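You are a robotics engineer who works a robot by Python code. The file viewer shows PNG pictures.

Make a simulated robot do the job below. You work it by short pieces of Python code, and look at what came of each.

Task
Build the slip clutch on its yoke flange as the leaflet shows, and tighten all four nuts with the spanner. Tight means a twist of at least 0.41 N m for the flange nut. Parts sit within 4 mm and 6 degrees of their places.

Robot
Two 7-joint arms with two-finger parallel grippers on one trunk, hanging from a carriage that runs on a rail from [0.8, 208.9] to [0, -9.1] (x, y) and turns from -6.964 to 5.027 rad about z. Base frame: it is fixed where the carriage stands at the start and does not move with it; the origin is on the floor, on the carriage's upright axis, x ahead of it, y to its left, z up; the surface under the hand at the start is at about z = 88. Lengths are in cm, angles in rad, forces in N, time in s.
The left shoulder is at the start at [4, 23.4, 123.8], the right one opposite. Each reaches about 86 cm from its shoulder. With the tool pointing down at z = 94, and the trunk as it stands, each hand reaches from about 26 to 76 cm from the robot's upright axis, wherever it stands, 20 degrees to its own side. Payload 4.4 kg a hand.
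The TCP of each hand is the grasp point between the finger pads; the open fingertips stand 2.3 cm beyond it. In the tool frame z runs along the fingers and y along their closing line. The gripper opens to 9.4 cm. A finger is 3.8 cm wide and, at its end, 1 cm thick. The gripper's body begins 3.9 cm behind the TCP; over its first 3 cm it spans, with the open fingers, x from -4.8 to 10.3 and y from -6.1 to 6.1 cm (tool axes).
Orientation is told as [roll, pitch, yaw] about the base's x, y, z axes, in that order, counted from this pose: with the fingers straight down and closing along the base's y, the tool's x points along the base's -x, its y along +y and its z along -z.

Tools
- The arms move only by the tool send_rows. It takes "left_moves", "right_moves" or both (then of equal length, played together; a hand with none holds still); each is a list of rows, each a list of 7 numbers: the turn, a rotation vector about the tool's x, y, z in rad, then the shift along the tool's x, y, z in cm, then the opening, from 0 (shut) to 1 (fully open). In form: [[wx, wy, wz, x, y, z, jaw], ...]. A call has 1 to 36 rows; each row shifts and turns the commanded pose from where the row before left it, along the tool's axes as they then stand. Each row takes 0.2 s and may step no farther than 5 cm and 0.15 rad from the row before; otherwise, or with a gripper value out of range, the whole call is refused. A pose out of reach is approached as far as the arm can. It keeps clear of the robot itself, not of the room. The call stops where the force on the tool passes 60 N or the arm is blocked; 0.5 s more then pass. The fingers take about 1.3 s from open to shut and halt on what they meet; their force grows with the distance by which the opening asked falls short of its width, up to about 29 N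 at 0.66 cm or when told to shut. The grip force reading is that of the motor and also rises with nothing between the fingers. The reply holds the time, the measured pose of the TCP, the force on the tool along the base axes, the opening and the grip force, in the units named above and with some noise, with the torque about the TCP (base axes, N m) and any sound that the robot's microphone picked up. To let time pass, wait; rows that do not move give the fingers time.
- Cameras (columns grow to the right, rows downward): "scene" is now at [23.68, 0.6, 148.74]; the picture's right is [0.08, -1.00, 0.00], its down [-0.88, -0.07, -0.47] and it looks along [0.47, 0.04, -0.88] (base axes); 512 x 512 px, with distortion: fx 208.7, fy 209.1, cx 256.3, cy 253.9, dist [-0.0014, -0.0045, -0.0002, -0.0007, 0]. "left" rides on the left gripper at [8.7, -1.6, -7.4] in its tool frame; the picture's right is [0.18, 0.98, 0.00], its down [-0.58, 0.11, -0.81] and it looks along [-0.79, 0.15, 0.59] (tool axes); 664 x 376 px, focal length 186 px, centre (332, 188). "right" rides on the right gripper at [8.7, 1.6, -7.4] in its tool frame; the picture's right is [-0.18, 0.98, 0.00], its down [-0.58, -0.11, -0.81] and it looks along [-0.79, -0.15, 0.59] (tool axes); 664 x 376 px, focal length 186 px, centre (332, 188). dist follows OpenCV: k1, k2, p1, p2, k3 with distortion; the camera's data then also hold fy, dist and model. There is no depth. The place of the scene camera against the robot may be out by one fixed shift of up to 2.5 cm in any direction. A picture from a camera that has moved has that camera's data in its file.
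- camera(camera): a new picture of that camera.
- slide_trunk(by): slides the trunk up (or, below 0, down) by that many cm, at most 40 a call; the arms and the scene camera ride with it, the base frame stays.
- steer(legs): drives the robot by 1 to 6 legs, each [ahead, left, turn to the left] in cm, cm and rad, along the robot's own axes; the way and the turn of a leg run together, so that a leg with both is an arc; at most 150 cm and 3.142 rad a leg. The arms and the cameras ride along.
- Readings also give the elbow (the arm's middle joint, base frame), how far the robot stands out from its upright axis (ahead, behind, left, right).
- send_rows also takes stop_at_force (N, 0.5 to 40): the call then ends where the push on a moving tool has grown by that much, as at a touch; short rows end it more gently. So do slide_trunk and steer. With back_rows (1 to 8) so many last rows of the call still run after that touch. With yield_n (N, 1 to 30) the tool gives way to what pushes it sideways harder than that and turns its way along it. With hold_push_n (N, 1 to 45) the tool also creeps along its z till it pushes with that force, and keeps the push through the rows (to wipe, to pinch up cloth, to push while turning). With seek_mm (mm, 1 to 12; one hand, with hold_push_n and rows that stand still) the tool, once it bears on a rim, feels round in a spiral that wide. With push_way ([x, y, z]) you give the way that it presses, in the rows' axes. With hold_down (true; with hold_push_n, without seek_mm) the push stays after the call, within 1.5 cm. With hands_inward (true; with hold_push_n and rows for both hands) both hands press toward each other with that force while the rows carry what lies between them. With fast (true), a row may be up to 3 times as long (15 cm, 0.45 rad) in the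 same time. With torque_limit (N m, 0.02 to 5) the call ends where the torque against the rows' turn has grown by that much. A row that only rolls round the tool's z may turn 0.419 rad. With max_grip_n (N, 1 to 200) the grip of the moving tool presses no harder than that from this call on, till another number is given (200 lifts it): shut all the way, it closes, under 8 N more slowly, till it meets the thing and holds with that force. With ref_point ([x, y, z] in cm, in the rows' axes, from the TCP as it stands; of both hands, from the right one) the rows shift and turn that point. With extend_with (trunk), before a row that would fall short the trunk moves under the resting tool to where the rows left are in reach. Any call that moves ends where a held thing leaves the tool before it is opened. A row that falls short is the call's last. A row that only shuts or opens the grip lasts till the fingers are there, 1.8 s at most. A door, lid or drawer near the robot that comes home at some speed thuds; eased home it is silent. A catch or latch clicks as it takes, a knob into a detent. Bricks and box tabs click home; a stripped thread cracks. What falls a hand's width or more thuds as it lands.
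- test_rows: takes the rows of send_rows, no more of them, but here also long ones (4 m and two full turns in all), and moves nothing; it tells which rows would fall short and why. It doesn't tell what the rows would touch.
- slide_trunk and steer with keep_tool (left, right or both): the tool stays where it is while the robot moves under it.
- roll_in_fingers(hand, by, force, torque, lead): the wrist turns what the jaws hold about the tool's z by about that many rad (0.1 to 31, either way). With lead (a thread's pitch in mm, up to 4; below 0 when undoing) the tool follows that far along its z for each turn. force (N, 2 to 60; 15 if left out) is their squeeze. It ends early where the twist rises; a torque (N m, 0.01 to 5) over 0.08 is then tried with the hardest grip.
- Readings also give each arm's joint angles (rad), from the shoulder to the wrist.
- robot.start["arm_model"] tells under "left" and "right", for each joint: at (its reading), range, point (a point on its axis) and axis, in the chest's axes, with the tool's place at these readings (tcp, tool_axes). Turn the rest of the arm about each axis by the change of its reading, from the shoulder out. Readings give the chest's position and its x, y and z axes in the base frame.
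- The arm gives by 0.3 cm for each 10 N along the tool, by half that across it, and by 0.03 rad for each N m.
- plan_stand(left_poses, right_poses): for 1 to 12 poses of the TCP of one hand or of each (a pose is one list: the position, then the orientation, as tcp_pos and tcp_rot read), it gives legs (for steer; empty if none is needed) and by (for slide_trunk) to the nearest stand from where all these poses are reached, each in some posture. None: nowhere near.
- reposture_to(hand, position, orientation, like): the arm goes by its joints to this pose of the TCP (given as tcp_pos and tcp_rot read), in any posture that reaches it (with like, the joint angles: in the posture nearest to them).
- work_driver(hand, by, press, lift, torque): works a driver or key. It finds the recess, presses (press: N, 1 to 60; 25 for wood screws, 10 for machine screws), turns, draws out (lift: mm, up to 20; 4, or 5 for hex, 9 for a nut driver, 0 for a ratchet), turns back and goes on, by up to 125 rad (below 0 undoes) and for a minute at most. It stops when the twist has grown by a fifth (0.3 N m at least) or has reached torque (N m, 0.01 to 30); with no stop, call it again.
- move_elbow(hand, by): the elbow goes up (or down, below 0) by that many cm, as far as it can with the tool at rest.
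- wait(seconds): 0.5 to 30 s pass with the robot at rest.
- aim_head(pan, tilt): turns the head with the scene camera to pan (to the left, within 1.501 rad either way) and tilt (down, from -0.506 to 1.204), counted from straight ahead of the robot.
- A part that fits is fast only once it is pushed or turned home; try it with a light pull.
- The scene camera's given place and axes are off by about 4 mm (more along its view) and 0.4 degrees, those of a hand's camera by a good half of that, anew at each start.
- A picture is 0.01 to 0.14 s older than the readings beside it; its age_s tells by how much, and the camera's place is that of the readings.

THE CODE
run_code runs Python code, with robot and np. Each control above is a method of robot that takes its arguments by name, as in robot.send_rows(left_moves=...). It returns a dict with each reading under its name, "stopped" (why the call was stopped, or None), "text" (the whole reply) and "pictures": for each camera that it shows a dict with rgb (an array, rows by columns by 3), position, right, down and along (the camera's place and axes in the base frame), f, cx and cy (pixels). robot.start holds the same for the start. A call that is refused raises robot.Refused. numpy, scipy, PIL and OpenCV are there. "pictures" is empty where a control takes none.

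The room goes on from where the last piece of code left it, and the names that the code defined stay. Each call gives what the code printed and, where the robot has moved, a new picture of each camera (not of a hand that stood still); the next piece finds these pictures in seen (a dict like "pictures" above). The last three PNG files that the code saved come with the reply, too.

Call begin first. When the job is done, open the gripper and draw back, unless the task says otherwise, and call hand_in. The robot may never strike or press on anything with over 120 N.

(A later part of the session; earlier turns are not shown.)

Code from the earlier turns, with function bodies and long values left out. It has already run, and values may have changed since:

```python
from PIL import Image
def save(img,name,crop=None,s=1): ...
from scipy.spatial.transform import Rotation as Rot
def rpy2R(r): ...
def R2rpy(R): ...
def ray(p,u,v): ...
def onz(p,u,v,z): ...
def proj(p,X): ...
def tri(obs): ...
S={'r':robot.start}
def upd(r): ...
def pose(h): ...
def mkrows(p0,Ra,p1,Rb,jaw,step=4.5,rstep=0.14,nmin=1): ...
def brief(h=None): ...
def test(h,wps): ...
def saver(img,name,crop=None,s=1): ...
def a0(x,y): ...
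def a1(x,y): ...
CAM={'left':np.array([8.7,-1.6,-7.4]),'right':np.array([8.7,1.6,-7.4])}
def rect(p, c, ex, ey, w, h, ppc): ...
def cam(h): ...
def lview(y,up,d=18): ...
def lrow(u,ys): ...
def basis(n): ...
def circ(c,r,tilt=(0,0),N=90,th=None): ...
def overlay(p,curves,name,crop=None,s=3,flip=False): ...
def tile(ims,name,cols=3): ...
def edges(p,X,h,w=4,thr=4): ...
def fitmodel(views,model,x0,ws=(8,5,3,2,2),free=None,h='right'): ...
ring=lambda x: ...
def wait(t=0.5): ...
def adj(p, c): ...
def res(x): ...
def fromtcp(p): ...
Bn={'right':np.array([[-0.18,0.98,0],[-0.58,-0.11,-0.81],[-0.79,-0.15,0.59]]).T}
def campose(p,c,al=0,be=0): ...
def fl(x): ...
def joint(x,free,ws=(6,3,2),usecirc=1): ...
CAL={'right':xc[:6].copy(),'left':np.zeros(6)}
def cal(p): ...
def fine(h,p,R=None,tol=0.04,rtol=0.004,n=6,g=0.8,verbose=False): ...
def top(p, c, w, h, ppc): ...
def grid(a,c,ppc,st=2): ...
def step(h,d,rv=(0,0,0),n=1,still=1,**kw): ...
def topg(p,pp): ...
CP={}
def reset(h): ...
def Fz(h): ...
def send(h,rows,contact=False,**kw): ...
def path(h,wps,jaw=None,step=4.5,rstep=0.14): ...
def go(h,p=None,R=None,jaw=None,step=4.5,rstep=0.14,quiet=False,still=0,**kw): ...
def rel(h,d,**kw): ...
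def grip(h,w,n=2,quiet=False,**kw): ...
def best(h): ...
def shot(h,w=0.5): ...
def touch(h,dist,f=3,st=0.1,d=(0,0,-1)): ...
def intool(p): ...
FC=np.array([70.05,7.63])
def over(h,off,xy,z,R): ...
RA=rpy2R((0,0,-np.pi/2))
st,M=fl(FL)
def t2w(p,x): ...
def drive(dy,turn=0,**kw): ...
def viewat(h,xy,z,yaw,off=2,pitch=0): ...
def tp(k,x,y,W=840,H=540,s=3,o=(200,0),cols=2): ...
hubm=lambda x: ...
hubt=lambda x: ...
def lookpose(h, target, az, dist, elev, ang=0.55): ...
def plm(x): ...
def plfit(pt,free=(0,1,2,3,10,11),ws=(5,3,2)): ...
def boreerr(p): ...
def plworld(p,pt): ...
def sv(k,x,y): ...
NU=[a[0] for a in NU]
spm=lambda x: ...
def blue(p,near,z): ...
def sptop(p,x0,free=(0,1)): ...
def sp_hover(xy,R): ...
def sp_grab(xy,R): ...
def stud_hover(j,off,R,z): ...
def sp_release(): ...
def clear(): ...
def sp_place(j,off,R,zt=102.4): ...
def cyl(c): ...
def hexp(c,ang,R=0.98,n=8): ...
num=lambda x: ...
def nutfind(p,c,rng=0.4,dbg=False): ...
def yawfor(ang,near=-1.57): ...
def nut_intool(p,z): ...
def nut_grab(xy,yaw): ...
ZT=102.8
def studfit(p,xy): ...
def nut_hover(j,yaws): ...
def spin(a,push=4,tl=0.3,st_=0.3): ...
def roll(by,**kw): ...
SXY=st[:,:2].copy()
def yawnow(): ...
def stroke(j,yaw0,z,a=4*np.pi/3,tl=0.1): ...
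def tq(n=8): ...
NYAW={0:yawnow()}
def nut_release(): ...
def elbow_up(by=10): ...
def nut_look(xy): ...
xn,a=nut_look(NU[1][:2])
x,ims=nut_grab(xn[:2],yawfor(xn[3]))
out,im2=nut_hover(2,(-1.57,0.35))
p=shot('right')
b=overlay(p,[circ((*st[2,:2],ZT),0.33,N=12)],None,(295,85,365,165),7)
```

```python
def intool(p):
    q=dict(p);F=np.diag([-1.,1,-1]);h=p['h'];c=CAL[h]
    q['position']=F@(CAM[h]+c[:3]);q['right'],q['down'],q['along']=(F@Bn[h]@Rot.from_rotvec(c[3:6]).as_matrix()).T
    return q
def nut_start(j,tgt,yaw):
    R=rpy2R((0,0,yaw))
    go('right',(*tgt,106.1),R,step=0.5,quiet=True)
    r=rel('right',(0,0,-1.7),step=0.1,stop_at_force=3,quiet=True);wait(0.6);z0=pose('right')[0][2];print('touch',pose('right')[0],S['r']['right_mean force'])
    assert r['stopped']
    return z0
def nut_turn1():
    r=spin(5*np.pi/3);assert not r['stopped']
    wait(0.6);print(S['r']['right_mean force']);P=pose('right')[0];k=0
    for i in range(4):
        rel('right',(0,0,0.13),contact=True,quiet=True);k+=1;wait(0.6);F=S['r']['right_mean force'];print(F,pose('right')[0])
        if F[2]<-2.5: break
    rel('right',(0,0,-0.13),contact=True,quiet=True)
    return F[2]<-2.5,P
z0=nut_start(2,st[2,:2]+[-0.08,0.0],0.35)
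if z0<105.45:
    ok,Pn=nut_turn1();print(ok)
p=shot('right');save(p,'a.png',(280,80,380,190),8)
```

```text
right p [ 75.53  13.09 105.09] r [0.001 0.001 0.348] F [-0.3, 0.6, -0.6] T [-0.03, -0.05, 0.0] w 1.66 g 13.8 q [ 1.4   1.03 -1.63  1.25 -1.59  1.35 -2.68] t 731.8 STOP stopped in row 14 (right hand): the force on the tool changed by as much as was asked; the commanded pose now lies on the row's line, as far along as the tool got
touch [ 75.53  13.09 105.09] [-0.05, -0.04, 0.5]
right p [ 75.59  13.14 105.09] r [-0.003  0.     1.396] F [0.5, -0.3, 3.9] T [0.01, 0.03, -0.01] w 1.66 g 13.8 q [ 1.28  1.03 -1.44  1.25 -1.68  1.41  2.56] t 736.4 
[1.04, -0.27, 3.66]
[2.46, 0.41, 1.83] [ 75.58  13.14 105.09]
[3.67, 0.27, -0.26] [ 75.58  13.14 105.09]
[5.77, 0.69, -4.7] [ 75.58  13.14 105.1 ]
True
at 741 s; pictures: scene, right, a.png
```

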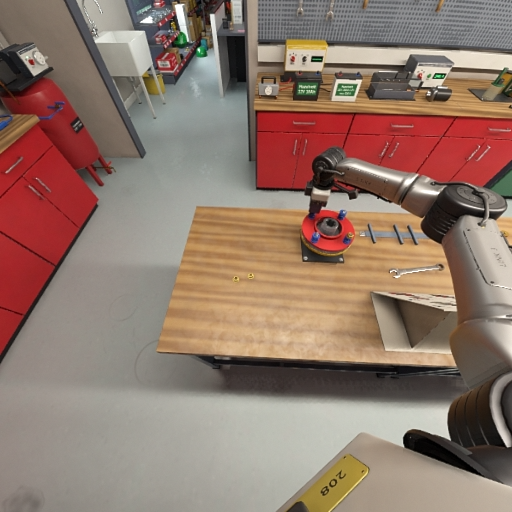

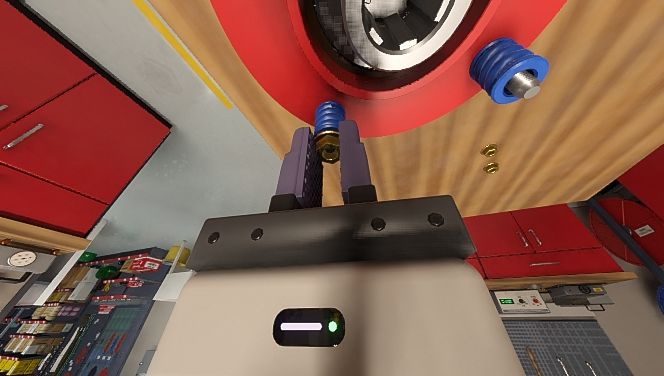

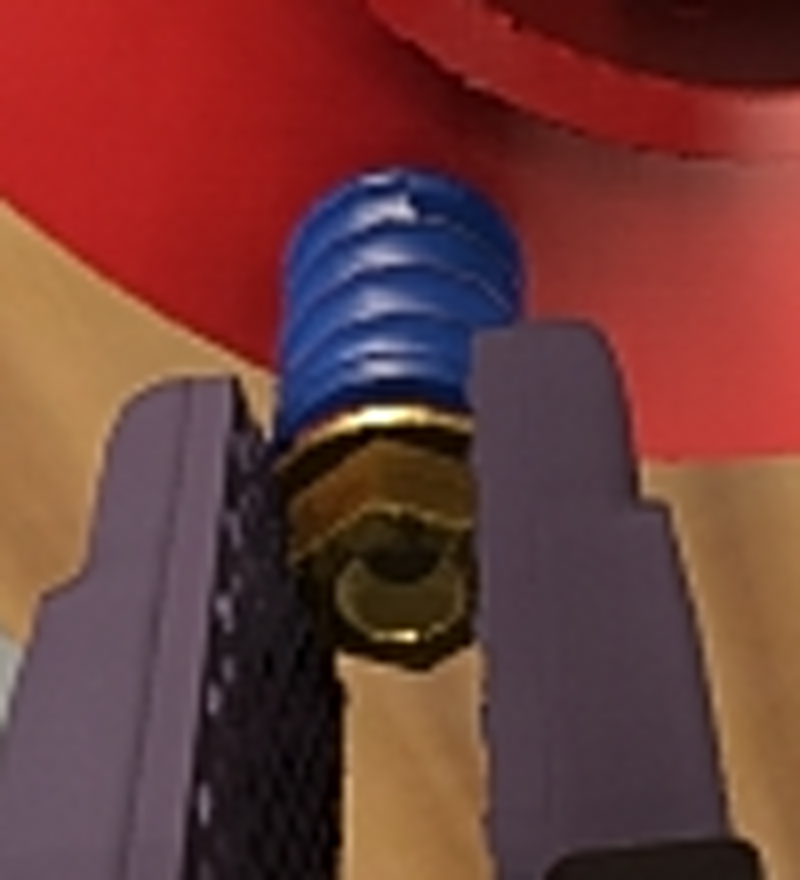

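```python
def rundown(j,yaw0,z=105.05):
    tot=5*np.pi/3
    for k in range(7):
        if S['r']['right_joint angles'][0]<0.95 or clear()<14:
            grip('right',3.1,n=1,quiet=True);rel('right',(0,0,2.5),step=0.6,quiet=True);elbow_up(8)
            y=yawnow();y=y-2*np.pi if y>yaw0+0.3 else y
            send('right',path('right',[((*SXY[j],107),(0,0,v)) for v in np.linspace(y,yaw0,4)[1:]]))
            r=go('right',(*SXY[j],z),(0,0,yaw0),step=0.4,stop_at_force=3,quiet=True);assert not r['stopped']
        r=stroke(j,yaw0,z,a=5*np.pi/3)
        y=yawnow();y=y-2*np.pi if y>yaw0+0.3 else y;tot+=yaw0-y
        z=max(z-0.125,104.48)
        if r['stopped']: break
    print('total turn',tot,clear());NYAW[j]=yawnow()
SXY[2]=[75.59,13.14]
rundown(2,0.35)
p=shot('right');save(p,'a.png',(280,80,380,190),8)
```

```text
regrip w 1.68 [-1.1, -0.5, 2.2] [ 75.52  13.07 104.82]
right p [ 75.51  13.1  104.62] r [-0.001 -0.003  1.392] F [1.5, -1.1, 2.1] T [-0.05, 0.02, 0.01] w 1.64 g 13.2 q [ 1.15  1.02 -1.24  1.24 -1.77  1.47  2.54] t 756.6 
elbow [51.96, -7.34, 133.14] 19.3 [ 1.61  1.02 -1.94  1.26 -1.44  1.25  2.56]
regrip w 1.65 [0.4, 0.4, 0.0] [ 75.56  13.15 104.99]
right p [ 75.55  13.19 104.86] r [ 0.002 -0.004  1.393] F [0.1, -2.6, -0.8] T [0.02, 0.02, 0.06] w 1.67 g 12.9 q [ 1.35  1.02 -1.61  1.22 -1.6   1.32  2.55] t 777.2 
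regrip w 1.67 [-0.2, -1.4, 0.3] [ 75.45  13.07 104.8 ]
right p [ 75.55  13.11 104.64] r [0.006 0.005 1.401] F [0.3, -2.1, 0.1] T [-0.02, -0.03, -0.03] w 1.64 g 13.4 q [ 1.23  1.01 -1.4   1.22 -1.7   1.4   2.54] t 791.8 
regrip w 1.65 [1.4, -2.2, 0.6] [ 75.53  13.18 104.66]
right p [ 75.62  13.26 104.44] r [-0.007  0.     1.393] F [-2.0, -0.9, 2.4] T [-0.01, -0.03, 0.03] w 1.65 g 13.4 q [ 1.14  1.   -1.27  1.23 -1.77  1.44  2.54] t 806.6 
regrip w 1.68 [0.5, 0.0, -0.3] [ 75.5   13.17 104.49]
right p [ 75.57  13.21 104.42] r [-0.004 -0.003 -2.636] F [-0.4, 0.6, 0.5] T [-0.04, -0.06, -0.03] w 1.68 g 14.2 q [ 1.14  1.   -1.25  1.22 -1.76  1.44  0.28] t 819.9 STOP stopped in row 12 (right hand): the torque grew by the amount asked; the commanded pose is now the measured one
total turn 29.175728984701333 14.2
at 820 s; pictures: scene, right, a.png
```

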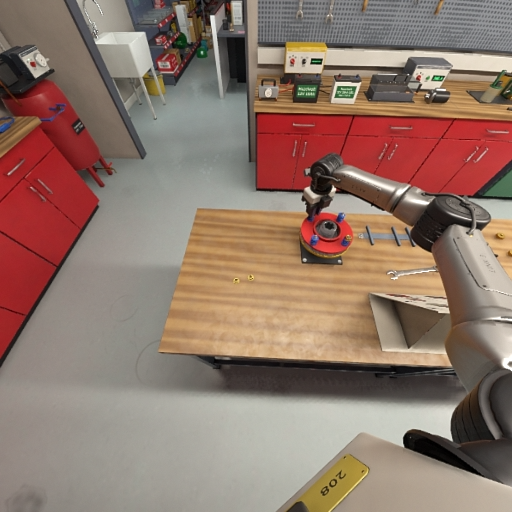

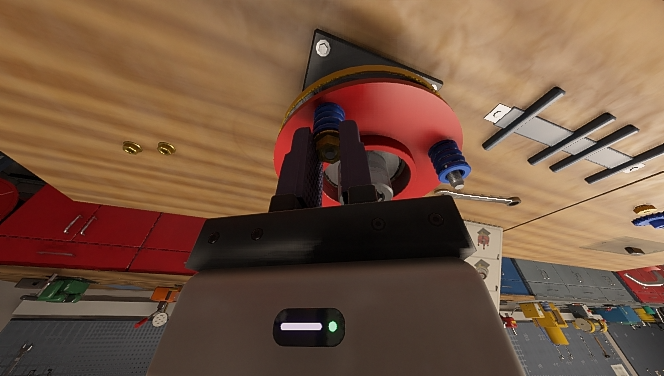

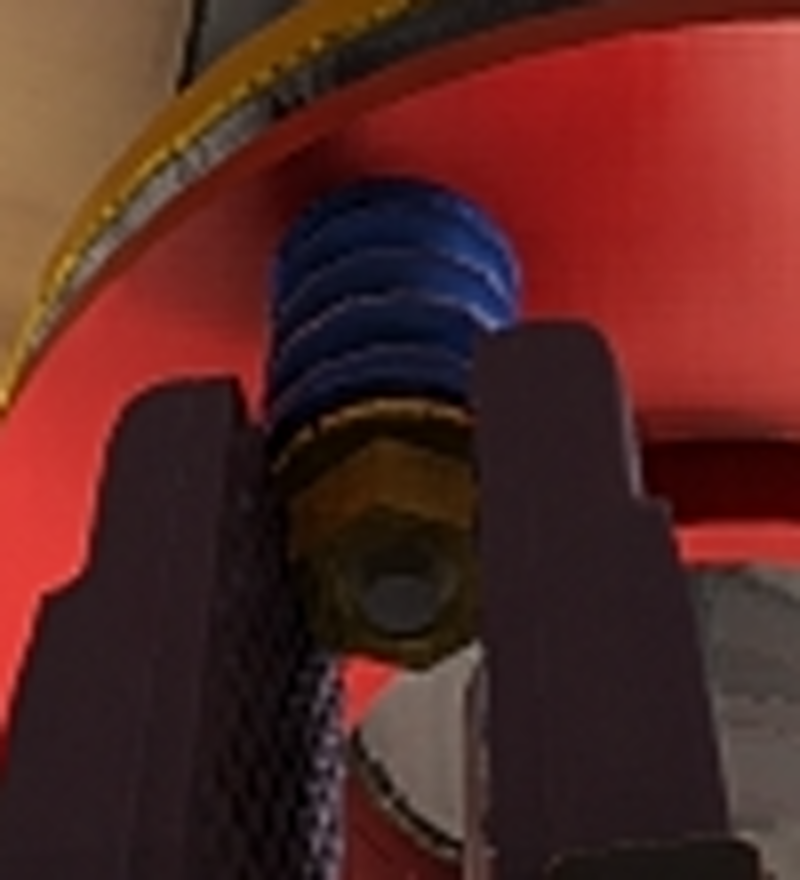

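```python
nut_release();elbow_up(6)
xn,a=nut_look(NU[3][:2]);Image.fromarray(a).save('a.png');print(yawfor(xn[3]))
```

```text
elbow [51.56, -7.76, 132.57] 18.9 [ 1.54  1.04 -1.75  1.27 -1.52  1.37 -0.76]
elbow [53.86, 6.89, 132.31] 22.3 [ 1.61  0.63 -2.12  1.69 -1.61  1.04  0.08]
fit [55.074 35.312 89.     0.076  0.98   0.53 ] med 0.23 n 69
129.46189536429324 21.3
-2.0186535777578047
at 833 s; pictures: scene, right, a.png
```

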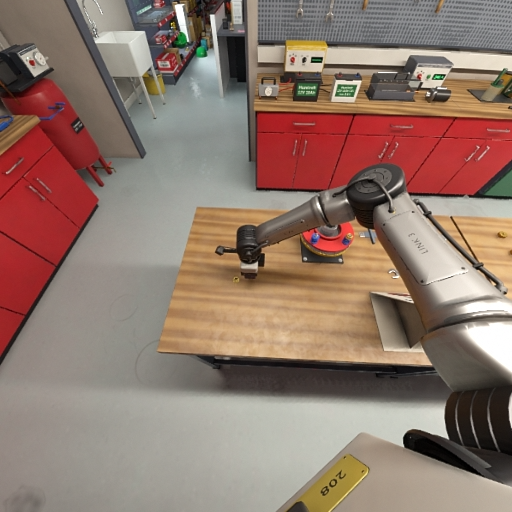

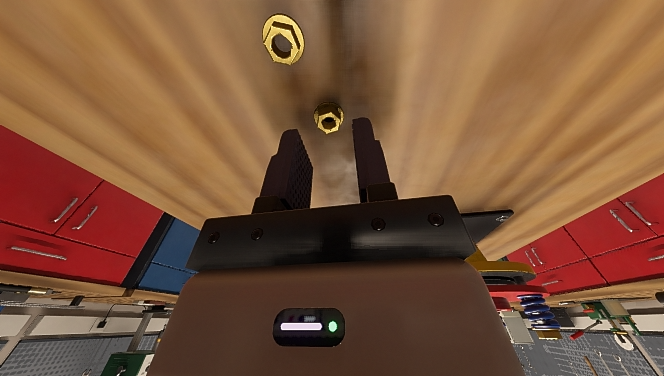

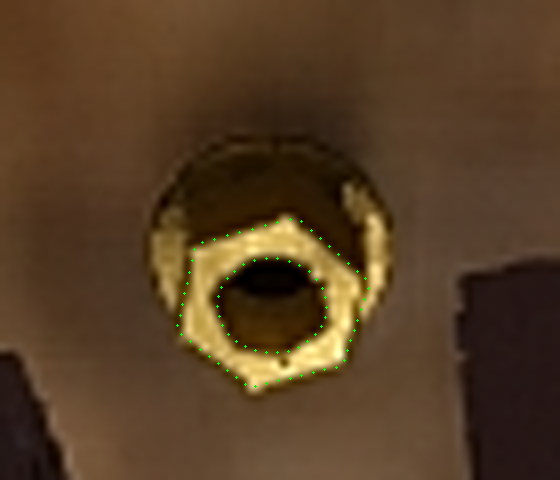

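```python
x,ims=nut_grab(xn[:2],yawfor(xn[3]));assert S['r']['right_width']<1.8
out,im2=nut_hover(1,(-1.57,0.1))
p=shot('right',0);b=overlay(p,[circ((*st[1,:2],ZT),0.33,N=12)],None,(295,85,365,165),7)
tile(ims+[im2[0],b],'b.png',2)
```

```text
right p [55.11 35.52 90.4 ] r [-0.001 -0.005 -2.017] F [-0.3, -0.2, 0.6] T [-0.01, 0.02, -0.02] w 3.24 g 0.1 q [ 1.4   0.56 -2.1   1.5  -1.69  0.95  0.49] t 837.7 STOP stopped in row 11 (right hand): the force on the tool changed by as much as was asked; the commanded pose now lies on the row's line, as far along as the tool got
bench at 90.4 [-0.61, 0.08, 0.39]
fit [ 0.143 -0.027 -1.3    0.065  0.98   0.53 ] med 0.19 n 65
correct by [-0.086 -0.118  0.001]
right p [55.06 35.43 90.76] r [-0.001 -0.005 -2.017] F [0.0, 0.6, 0.4] T [0.0, -0.02, 0.05] w 1.65 g 13.7 q [ 1.41  0.56 -2.1   1.51 -1.69  0.95  0.49] t 840.5 
fit [ 0.013  0.014 -1.63  -0.001  0.98   0.53 ] med 0.23 n 53
dz 0.35999999999999943
stud [-0.1    0.183] 135 rel tool [ 0.194 -0.104  5.12 ] M-C [-0.003 -0.019 -0.12 ] q7 -0.93
stud [-0.417 -0.117] 39 rel tool [ 0.374 -0.003  5.159] M-C [-0.047 -0.115 -0.058] q7 -2.602
at 852 s; pictures: scene, right, b.png
```

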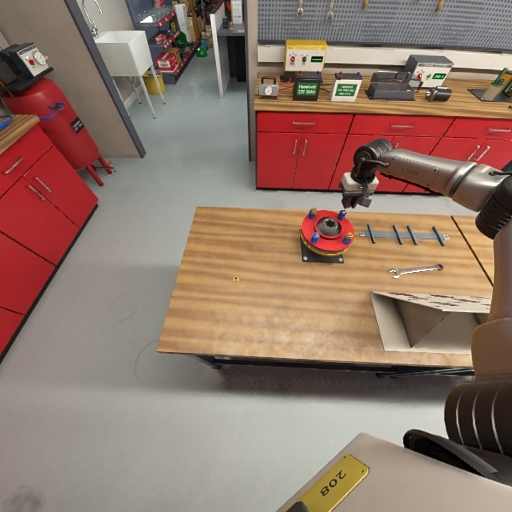

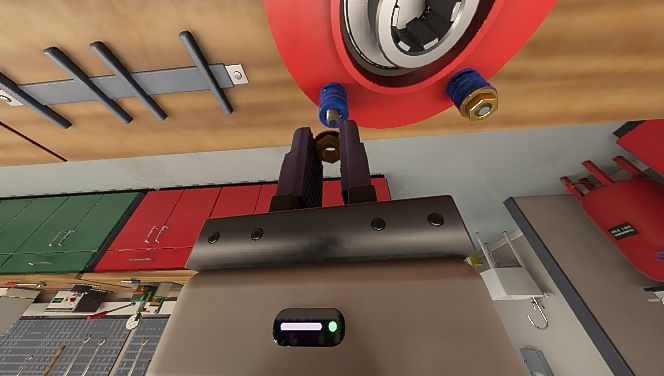

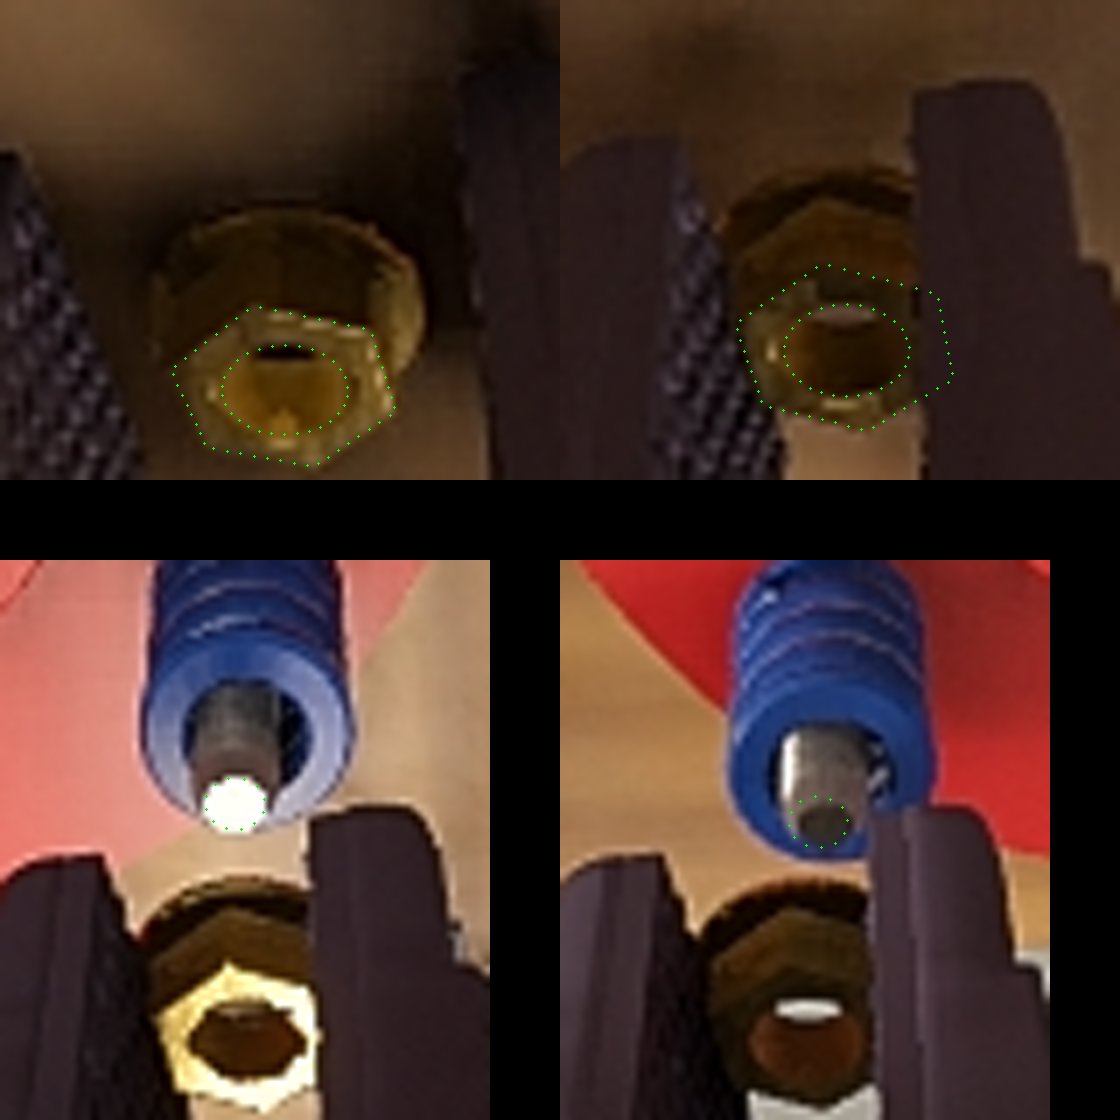

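```python
z0=nut_start(1,st[1,:2]+[-0.04,0.11],0.1)
ok=False
if z0<105.45:
    ok,Pn=nut_turn1();print(ok)
p=shot('right');save(p,'a.png',(280,80,380,190),8)
```

```text
right p [ 75.51   2.12 105.31] r [0.005 0.002 0.095] F [1.4, 1.7, -0.5] T [0.06, 0.02, 0.01] w 1.66 g 13.8 q [ 1.5   1.22 -1.81  1.26 -1.5   1.27 -2.61] t 855.1 STOP stopped in row 9 (right hand): the force on the tool changed by as much as was asked; the commanded pose now lies on the row's line, as far along as the tool got
touch [ 75.51   2.12 105.31] [0.18, 1.92, -0.4]
right p [ 75.49   2.11 105.1 ] r [0.005 0.001 1.145] F [-3.7, 1.6, 3.0] T [-0.03, 0.04, -0.02] w 1.66 g 13.6 q [ 1.38  1.22 -1.64  1.26 -1.55  1.32  2.63] t 859.7 
[-4.35, 2.05, 2.66]
[-3.6, 2.13, 0.97] [ 75.49   2.11 105.1 ]
[-2.2, 1.75, -1.84] [ 75.49   2.11 105.1 ]
[-1.43, 2.06, -3.93] [ 75.49   2.11 105.1 ]
True
at 864 s; pictures: scene, right, a.png
```

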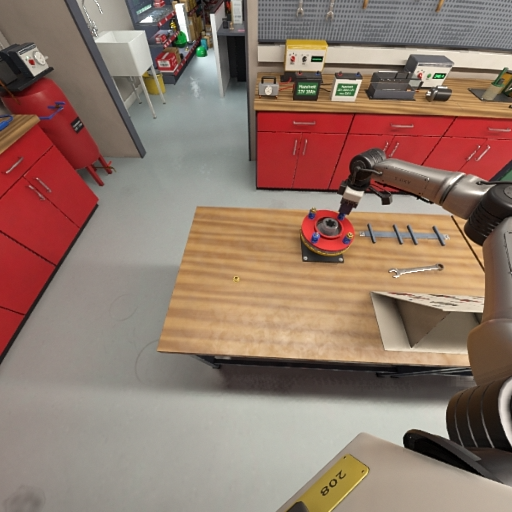

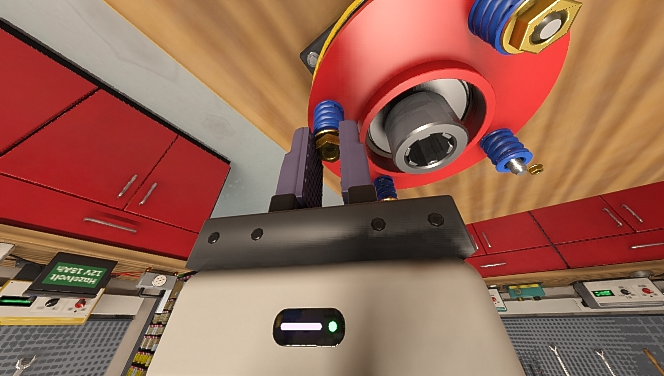

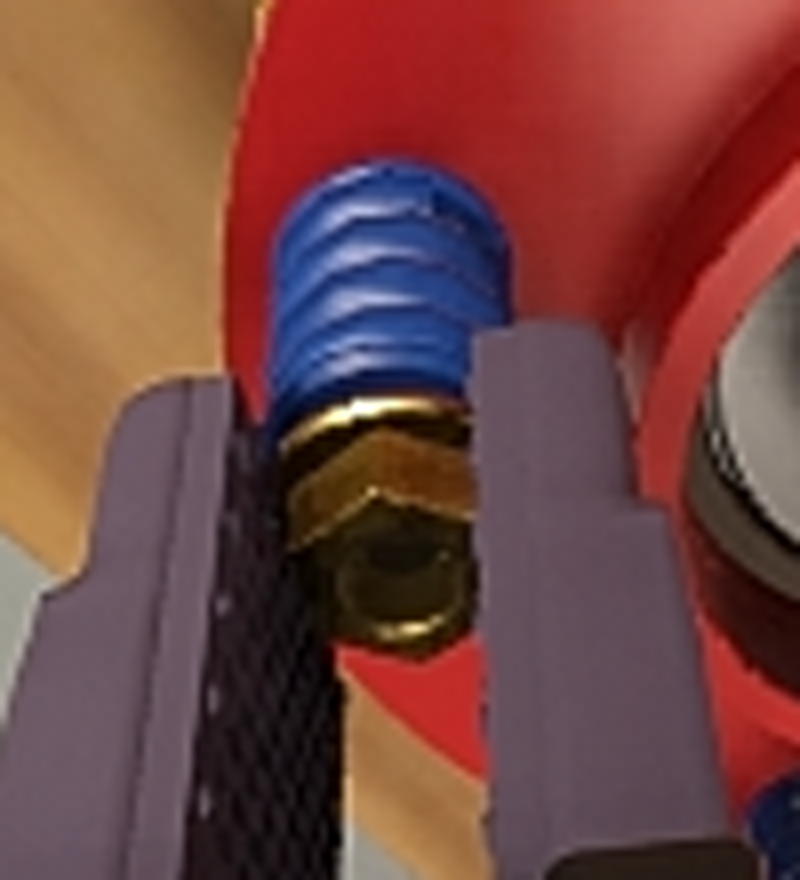

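```python
SXY[1]=[75.52,2.10]
rundown(1,0.1,105.1)
p=shot('right');save(p,'a.png',(280,80,380,190),8)
```

```text
regrip w 1.64 [0.5, 2.3, -0.2] [ 75.62   2.11 104.95]
right p [ 75.55   2.29 104.76] r [-0.001 -0.004  1.153] F [-2.4, 4.0, 1.4] T [0.01, 0.0, 0.04] w 1.65 g 12.7 q [ 1.23  1.22 -1.42  1.26 -1.63  1.37  2.62] t 878.8 
regrip w 1.66 [-0.5, 4.5, 0.5] [ 75.67   2.2  104.9 ]
right p [ 75.52   2.04 104.85] r [-0.002 -0.001  1.149] F [1.1, 5.7, -0.3] T [0.13, 0.05, 0.01] w 1.66 g 14.0 q [ 1.07  1.2  -1.19  1.26 -1.71  1.43  2.62] t 894.3 
elbow [48.82, -13.27, 134.06] 19.5 [ 1.6   1.2  -1.96  1.26 -1.45  1.23  2.63]
regrip w 1.67 [-0.7, 1.5, 0.7] [ 75.65   2.1  104.89]
right p [ 75.51   2.1  104.65] r [-0.001 -0.003  1.143] F [-1.3, 2.9, 3.0] T [-0.03, -0.01, 0.03] w 1.65 g 13.3 q [ 1.23  1.21 -1.49  1.24 -1.61  1.3   2.62] t 915.8 
regrip w 1.62 [-0.3, 4.3, 0.1] [ 75.4    2.05 104.65]
right p [ 75.45   1.91 104.46] r [-0.002 -0.002  1.146] F [-1.7, 2.7, 2.6] T [-0.03, 0.02, 0.0] w 1.62 g 13.9 q [ 1.12  1.2  -1.33  1.24 -1.66  1.35  2.62] t 930.7 
regrip w 1.63 [0.2, -0.5, 0.1] [ 75.6    2.19 104.62]
right p [ 75.43   2.07 104.53] r [ 0.    -0.001  3.076] F [-0.8, 0.2, 0.3] T [-0.01, -0.04, -0.1] w 1.63 g 13.6 q [ 1.1   1.2  -1.28  1.24 -1.68  1.37  0.69] t 945.0 STOP stopped in row 13 (right hand): the torque grew by the amount asked; the commanded pose is now the measured one
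total turn 29.48491429188092 14.8
at 945 s; pictures: scene, right, a.png
```

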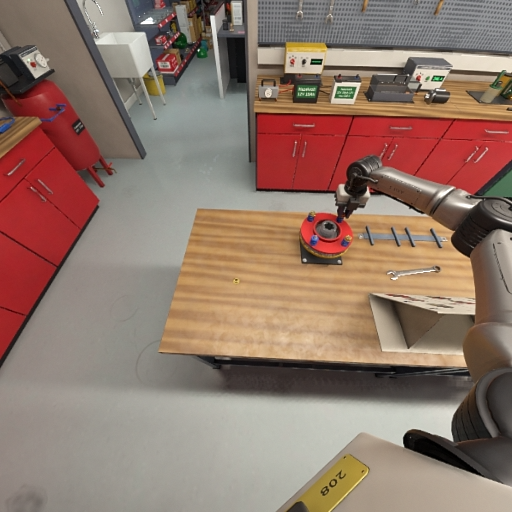

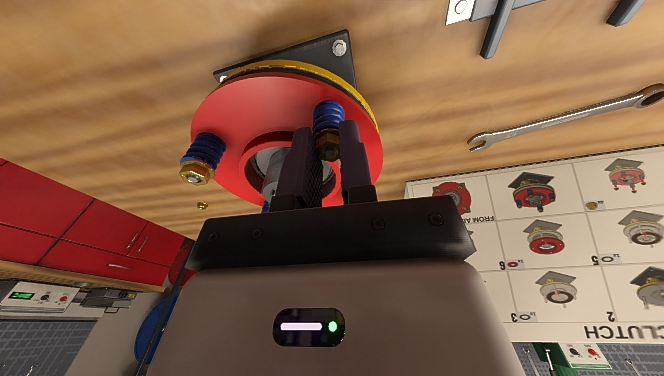

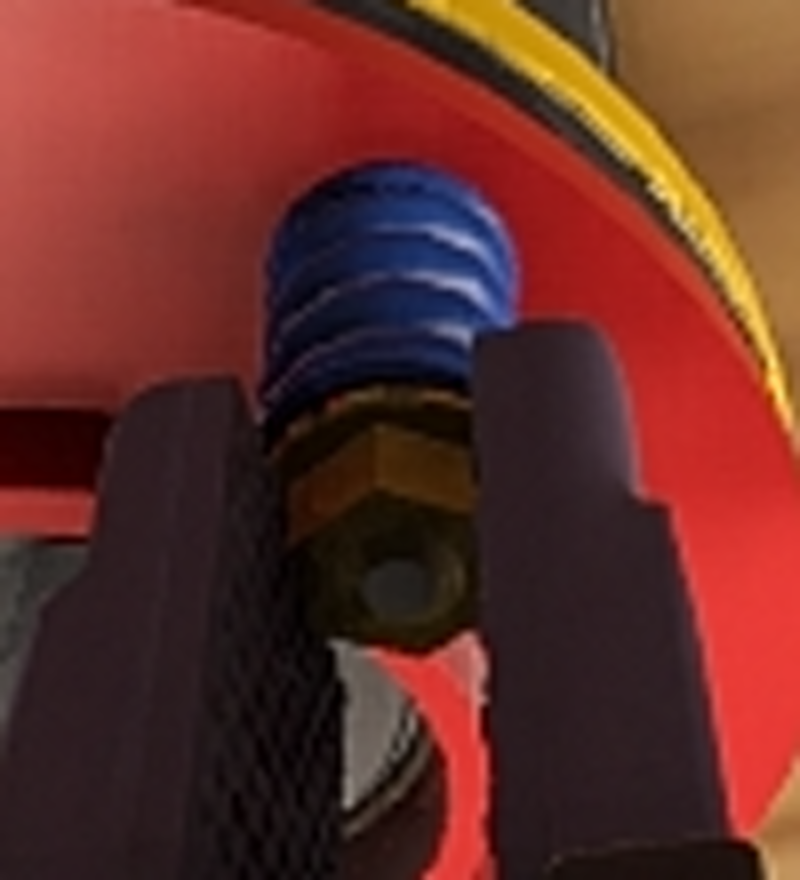

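```python
nut_release();elbow_up(6)
xn,a=nut_look(NU[2][:2]);Image.fromarray(a).save('a.png');print(yawfor(xn[3]))
```

```text
elbow [48.11, -14.52, 133.6] 19.2 [ 1.56  1.23 -1.81  1.3  -1.51  1.33 -0.92]
elbow [53.56, 12.37, 132.77] 24.1 [ 1.62  0.49 -2.14  1.59 -1.54  1.02  0.11]
fit [53.436 40.592 89.     0.691  0.98   0.53 ] med 0.27 n 68
135.1632108985844 23.2
-1.4036659708242558
at 960 s; pictures: scene, right, a.png
```

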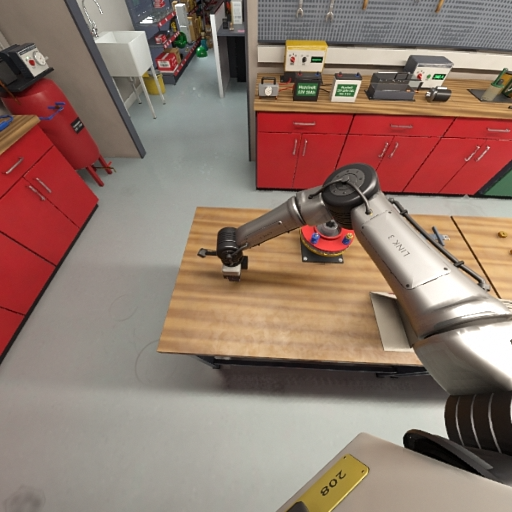

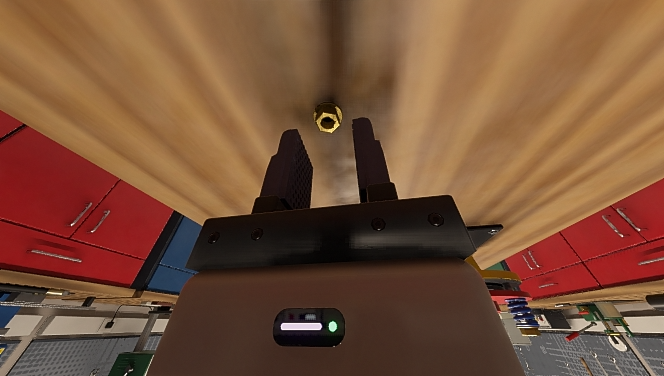

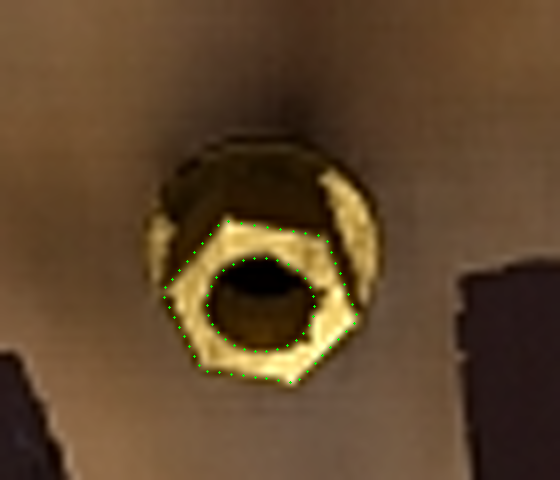

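```python
x,ims=nut_grab(xn[:2],yawfor(xn[3]));assert S['r']['right_width']<1.8
out,im2=nut_hover(3,(-1.57,0.5))
p=shot('right',0);b=overlay(p,[circ((*st[3,:2],ZT),0.33,N=12)],None,(295,85,365,165),7)
tile(ims+[im2[0],b],'b.png',2)
```

```text
right p [53.48 40.56 90.36] r [-0.002  0.002 -1.409] F [-1.3, 0.2, -0.2] T [-0.05, 0.01, -0.03] w 3.24 g 0.2 q [ 1.43  0.41 -2.15  1.41 -1.61  0.92 -0.09] t 964.6 STOP stopped in row 11 (right hand): the force on the tool changed by as much as was asked; the commanded pose now lies on the row's line, as far along as the tool got
bench at 90.36 [-0.31, -0.23, 0.58]
fit [ 0.005 -0.029 -1.3    0.998  0.98   0.53 ] med 0.26 n 71
correct by [-0.028 -0.01   0.   ]
right p [53.45 40.47 90.5 ] r [-0.002  0.002 -1.409] F [-0.1, 0.0, 0.2] T [0.0, -0.01, -0.05] w 1.66 g 14.1 q [ 1.44  0.42 -2.15  1.42 -1.61  0.92 -0.08] t 967.0 
fit [-0.068 -0.028 -1.63  -0.037  0.98   0.53 ] med 0.25 n 54
dz 0.14000000000000057
stud [ 0.017 -0.1  ] 133 rel tool [-0.055  0.079  5.345] M-C [-0.109 -0.063  0.21 ] q7 -0.431
stud [-0.417 -0.417] 32 rel tool [ 0.6   -0.207  5.207] M-C [0.023 0.071 0.006] q7 -2.498
at 978 s; pictures: scene, right, b.png
```

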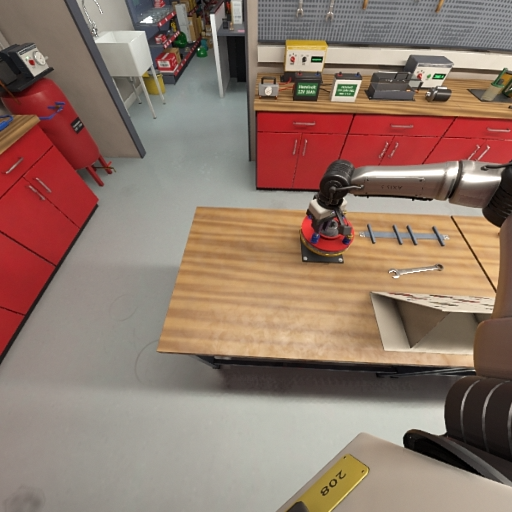

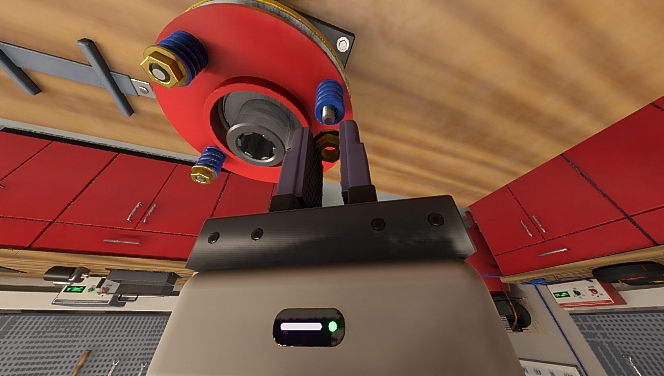

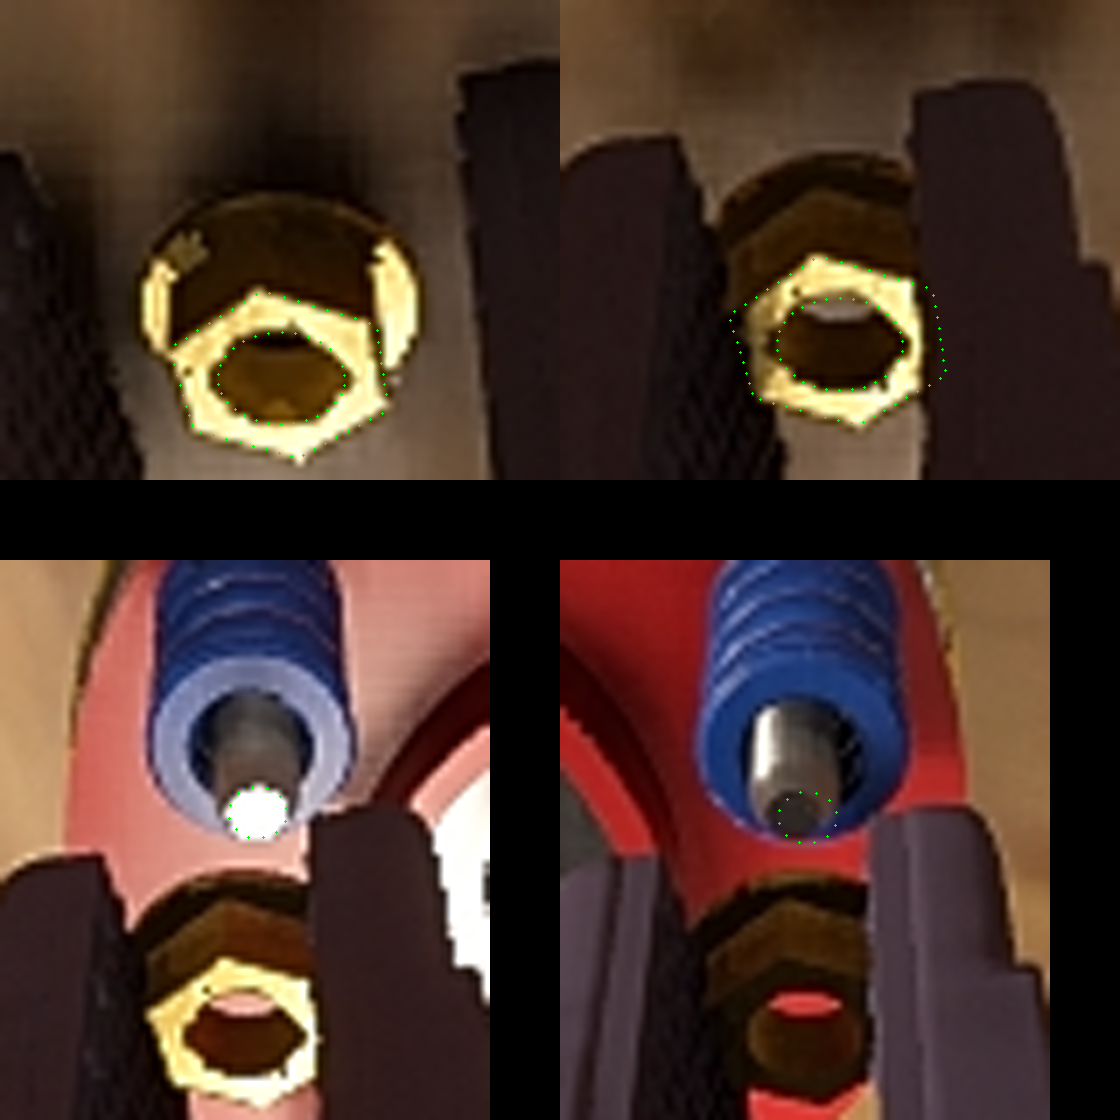

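```python
z0=nut_start(3,st[3,:2]+[0.09,-0.03],0.5)
ok=False
if z0<105.45:
    ok,Pn=nut_turn1();print(ok)
p=shot('right');save(p,'a.png',(280,80,380,190),8)
```

```text
right p [ 64.52  13.28 105.03] r [-0.001  0.001  0.502] F [-0.6, -1.5, -0.6] T [-0.05, 0.02, -0.04] w 1.66 g 14.4 q [ 1.72  1.18 -2.09  1.74 -1.58  1.18 -2.5 ] t 982.1 STOP stopped in row 13 (right hand): the force on the tool changed by as much as was asked; the commanded pose now lies on the row's line, as far along as the tool got
touch [ 64.52  13.28 105.03] [0.15, -1.29, -0.01]
right p [ 64.53  13.23 104.97] r [0.004 0.007 1.543] F [-3.5, -3.8, 3.3] T [-0.01, 0.1, -0.01] w 1.66 g 13.8 q [ 1.48  1.21 -1.79  1.74 -1.65  1.29  2.74] t 986.8 
[-3.23, -3.12, 2.26]
[0.21, -0.68, -0.53] [ 64.52  13.23 104.97]
[1.0, 0.51, -2.84] [ 64.52  13.23 104.97]
True
at 990 s; pictures: scene, right, a.png
```

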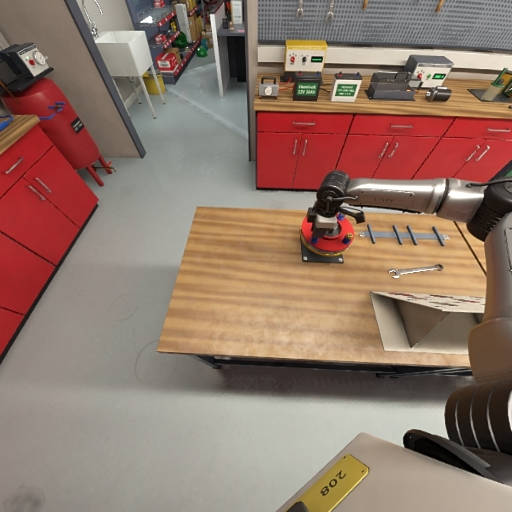

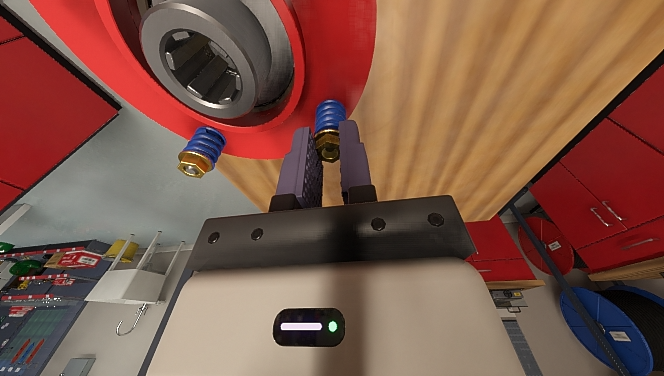

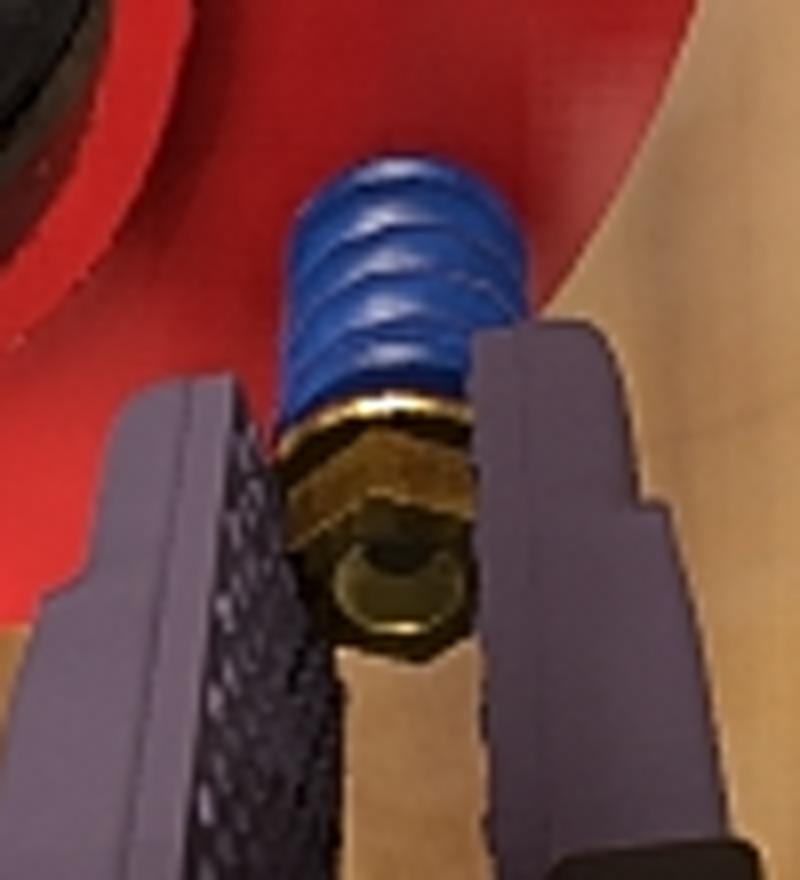

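```python
SXY[3]=[64.51,13.22]
rundown(3,0.5,105.05)
nut_release();elbow_up(6);grip('right',9.4,n=1,quiet=True)
HV=[viewat('right',FC,113,y,o) for y,o in((-1.57,2),(-3.14,1))]
tile([overlay(p,[],None,(220,0,440,180),4) for p in HV],'a.png',2);print(NYAW)
```

```text
regrip w 1.64 [2.7, -2.1, -1.1] [ 64.7   13.22 104.92]
right p [ 64.55  13.27 104.78] r [-0.001 -0.001  1.548] F [-1.9, -3.0, 0.2] T [0.01, 0.0, -0.01] w 1.65 g 13.2 q [ 1.26  1.21 -1.52  1.74 -1.72  1.36  2.72] t 1004.9 
regrip w 1.67 [2.6, -2.8, -0.6] [ 64.51  13.14 105.04]
right p [ 64.5   13.36 104.79] r [ 0.001 -0.006  1.546] F [-1.1, -2.8, 2.7] T [-0.1, -0.02, 0.0] w 1.64 g 13.8 q [ 1.09  1.2  -1.29  1.74 -1.77  1.42  2.71] t 1019.4 
elbow [48.85, -13.33, 134.36] 19.6 [ 1.66  1.2  -1.99  1.75 -1.6   1.23  2.74]
regrip w 1.65 [0.2, 0.1, 0.1] [ 64.46  13.25 104.74]
right p [ 64.61  13.04 104.71] r [-0.003 -0.001  1.542] F [2.7, -1.8, -0.4] T [-0.1, -0.05, 0.01] w 1.64 g 14.8 q [ 1.2   1.21 -1.47  1.73 -1.74  1.34  2.72] t 1040.6 
regrip w 1.68 [3.0, -3.6, -0.3] [ 64.45  13.16 104.59]
right p [ 64.55  13.09 104.46] r [-0.001  0.003  1.558] F [2.5, -2.8, 2.7] T [-0.03, -0.09, 0.03] w 1.68 g 12.6 q [ 1.05  1.2  -1.28  1.72 -1.78  1.4   2.7 ] t 1055.5 
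regrip w 1.65 [3.6, -7.2, -0.5] [ 64.56  13.21 104.47]
right p [ 64.65  13.22 104.41] r [ 0.002  0.002 -2.553] F [1.1, -2.0, 1.5] T [-0.07, -0.08, -0.03] w 1.63 g 14.2 q [ 1.01  1.19 -1.24  1.72 -1.8   1.41  0.52] t 1070.2 STOP stopped in row 12 (right hand): the torque grew by the amount asked; the commanded pose is now the measured one
total turn 29.227728984701333 14.1
elbow [48.09, -14.66, 132.68] 18.5 [ 1.5   1.23 -1.72  1.77 -1.63  1.36 -0.44]
{0: np.float64(-2.8689999999999998), 2: np.float64(-2.6359999999999997), 1: np.float64(3.076), 3: np.float64(-2.553)}
at 1083 s; pictures: scene, right, a.png
```

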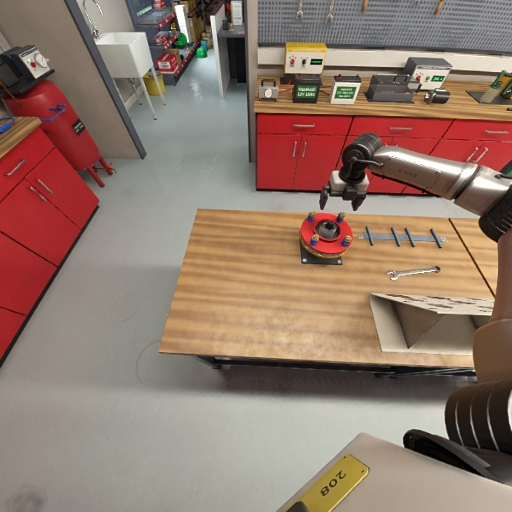

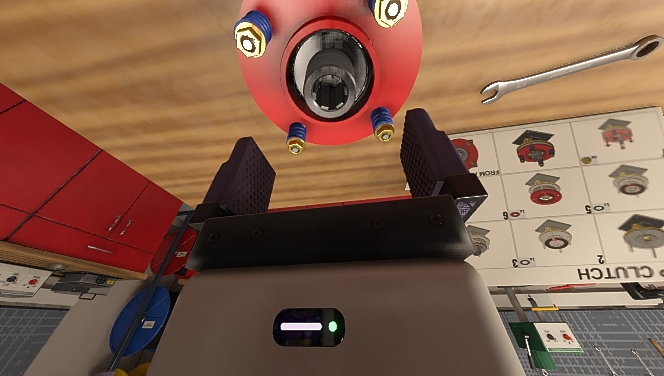

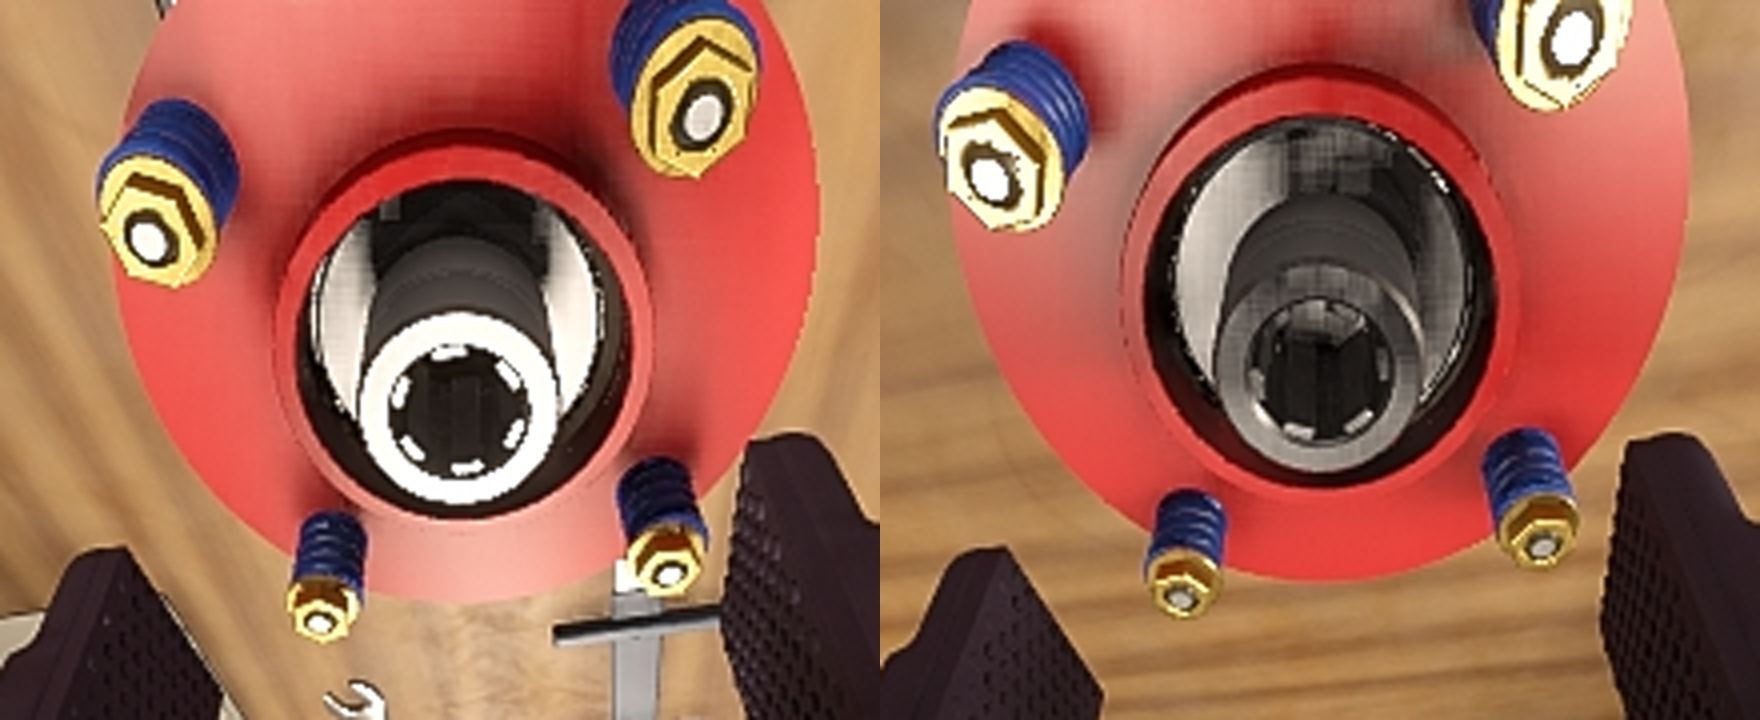

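```python
upd(robot.slide_trunk(by=3));wait();reset('right');reset('left')
go('right',(66,-18,112),(0,0,-3.14),quiet=True);print(clear(),S['r']['right_elbow'])
WV=[]
for c,y in (((62,-27,102),-3.0),((61,-18,97),-3.0),((62,-36,97),-3.0),((61.5,-36,97),-1.57),((59.5,-18,97),-1.57)):
    go('right',c,(0,0,y),quiet=True,step=3);WV.append(shot('right'));print(clear(),S['r']['right_elbow'])
c=(60,-27.5,88.5)
save(grid(top(WV[0],c,26,10,50),c,50,1),'a.png')
tile([overlay(p,[],None,(250,50,410,160),5) for p in WV[1:]],'b.png',2)
```

```text
21.5 [35.78, -26.49, 137.35]
17.9 [35.58, -26.86, 137.13]
16.3 [38.11, -24.87, 135.47]
16.3 [39.52, -24.0, 133.53]
15.9 [39.04, -24.49, 133.75]
16.1 [37.79, -25.48, 136.34]
at 1097 s; pictures: scene, right, left, a.png, b.png
```

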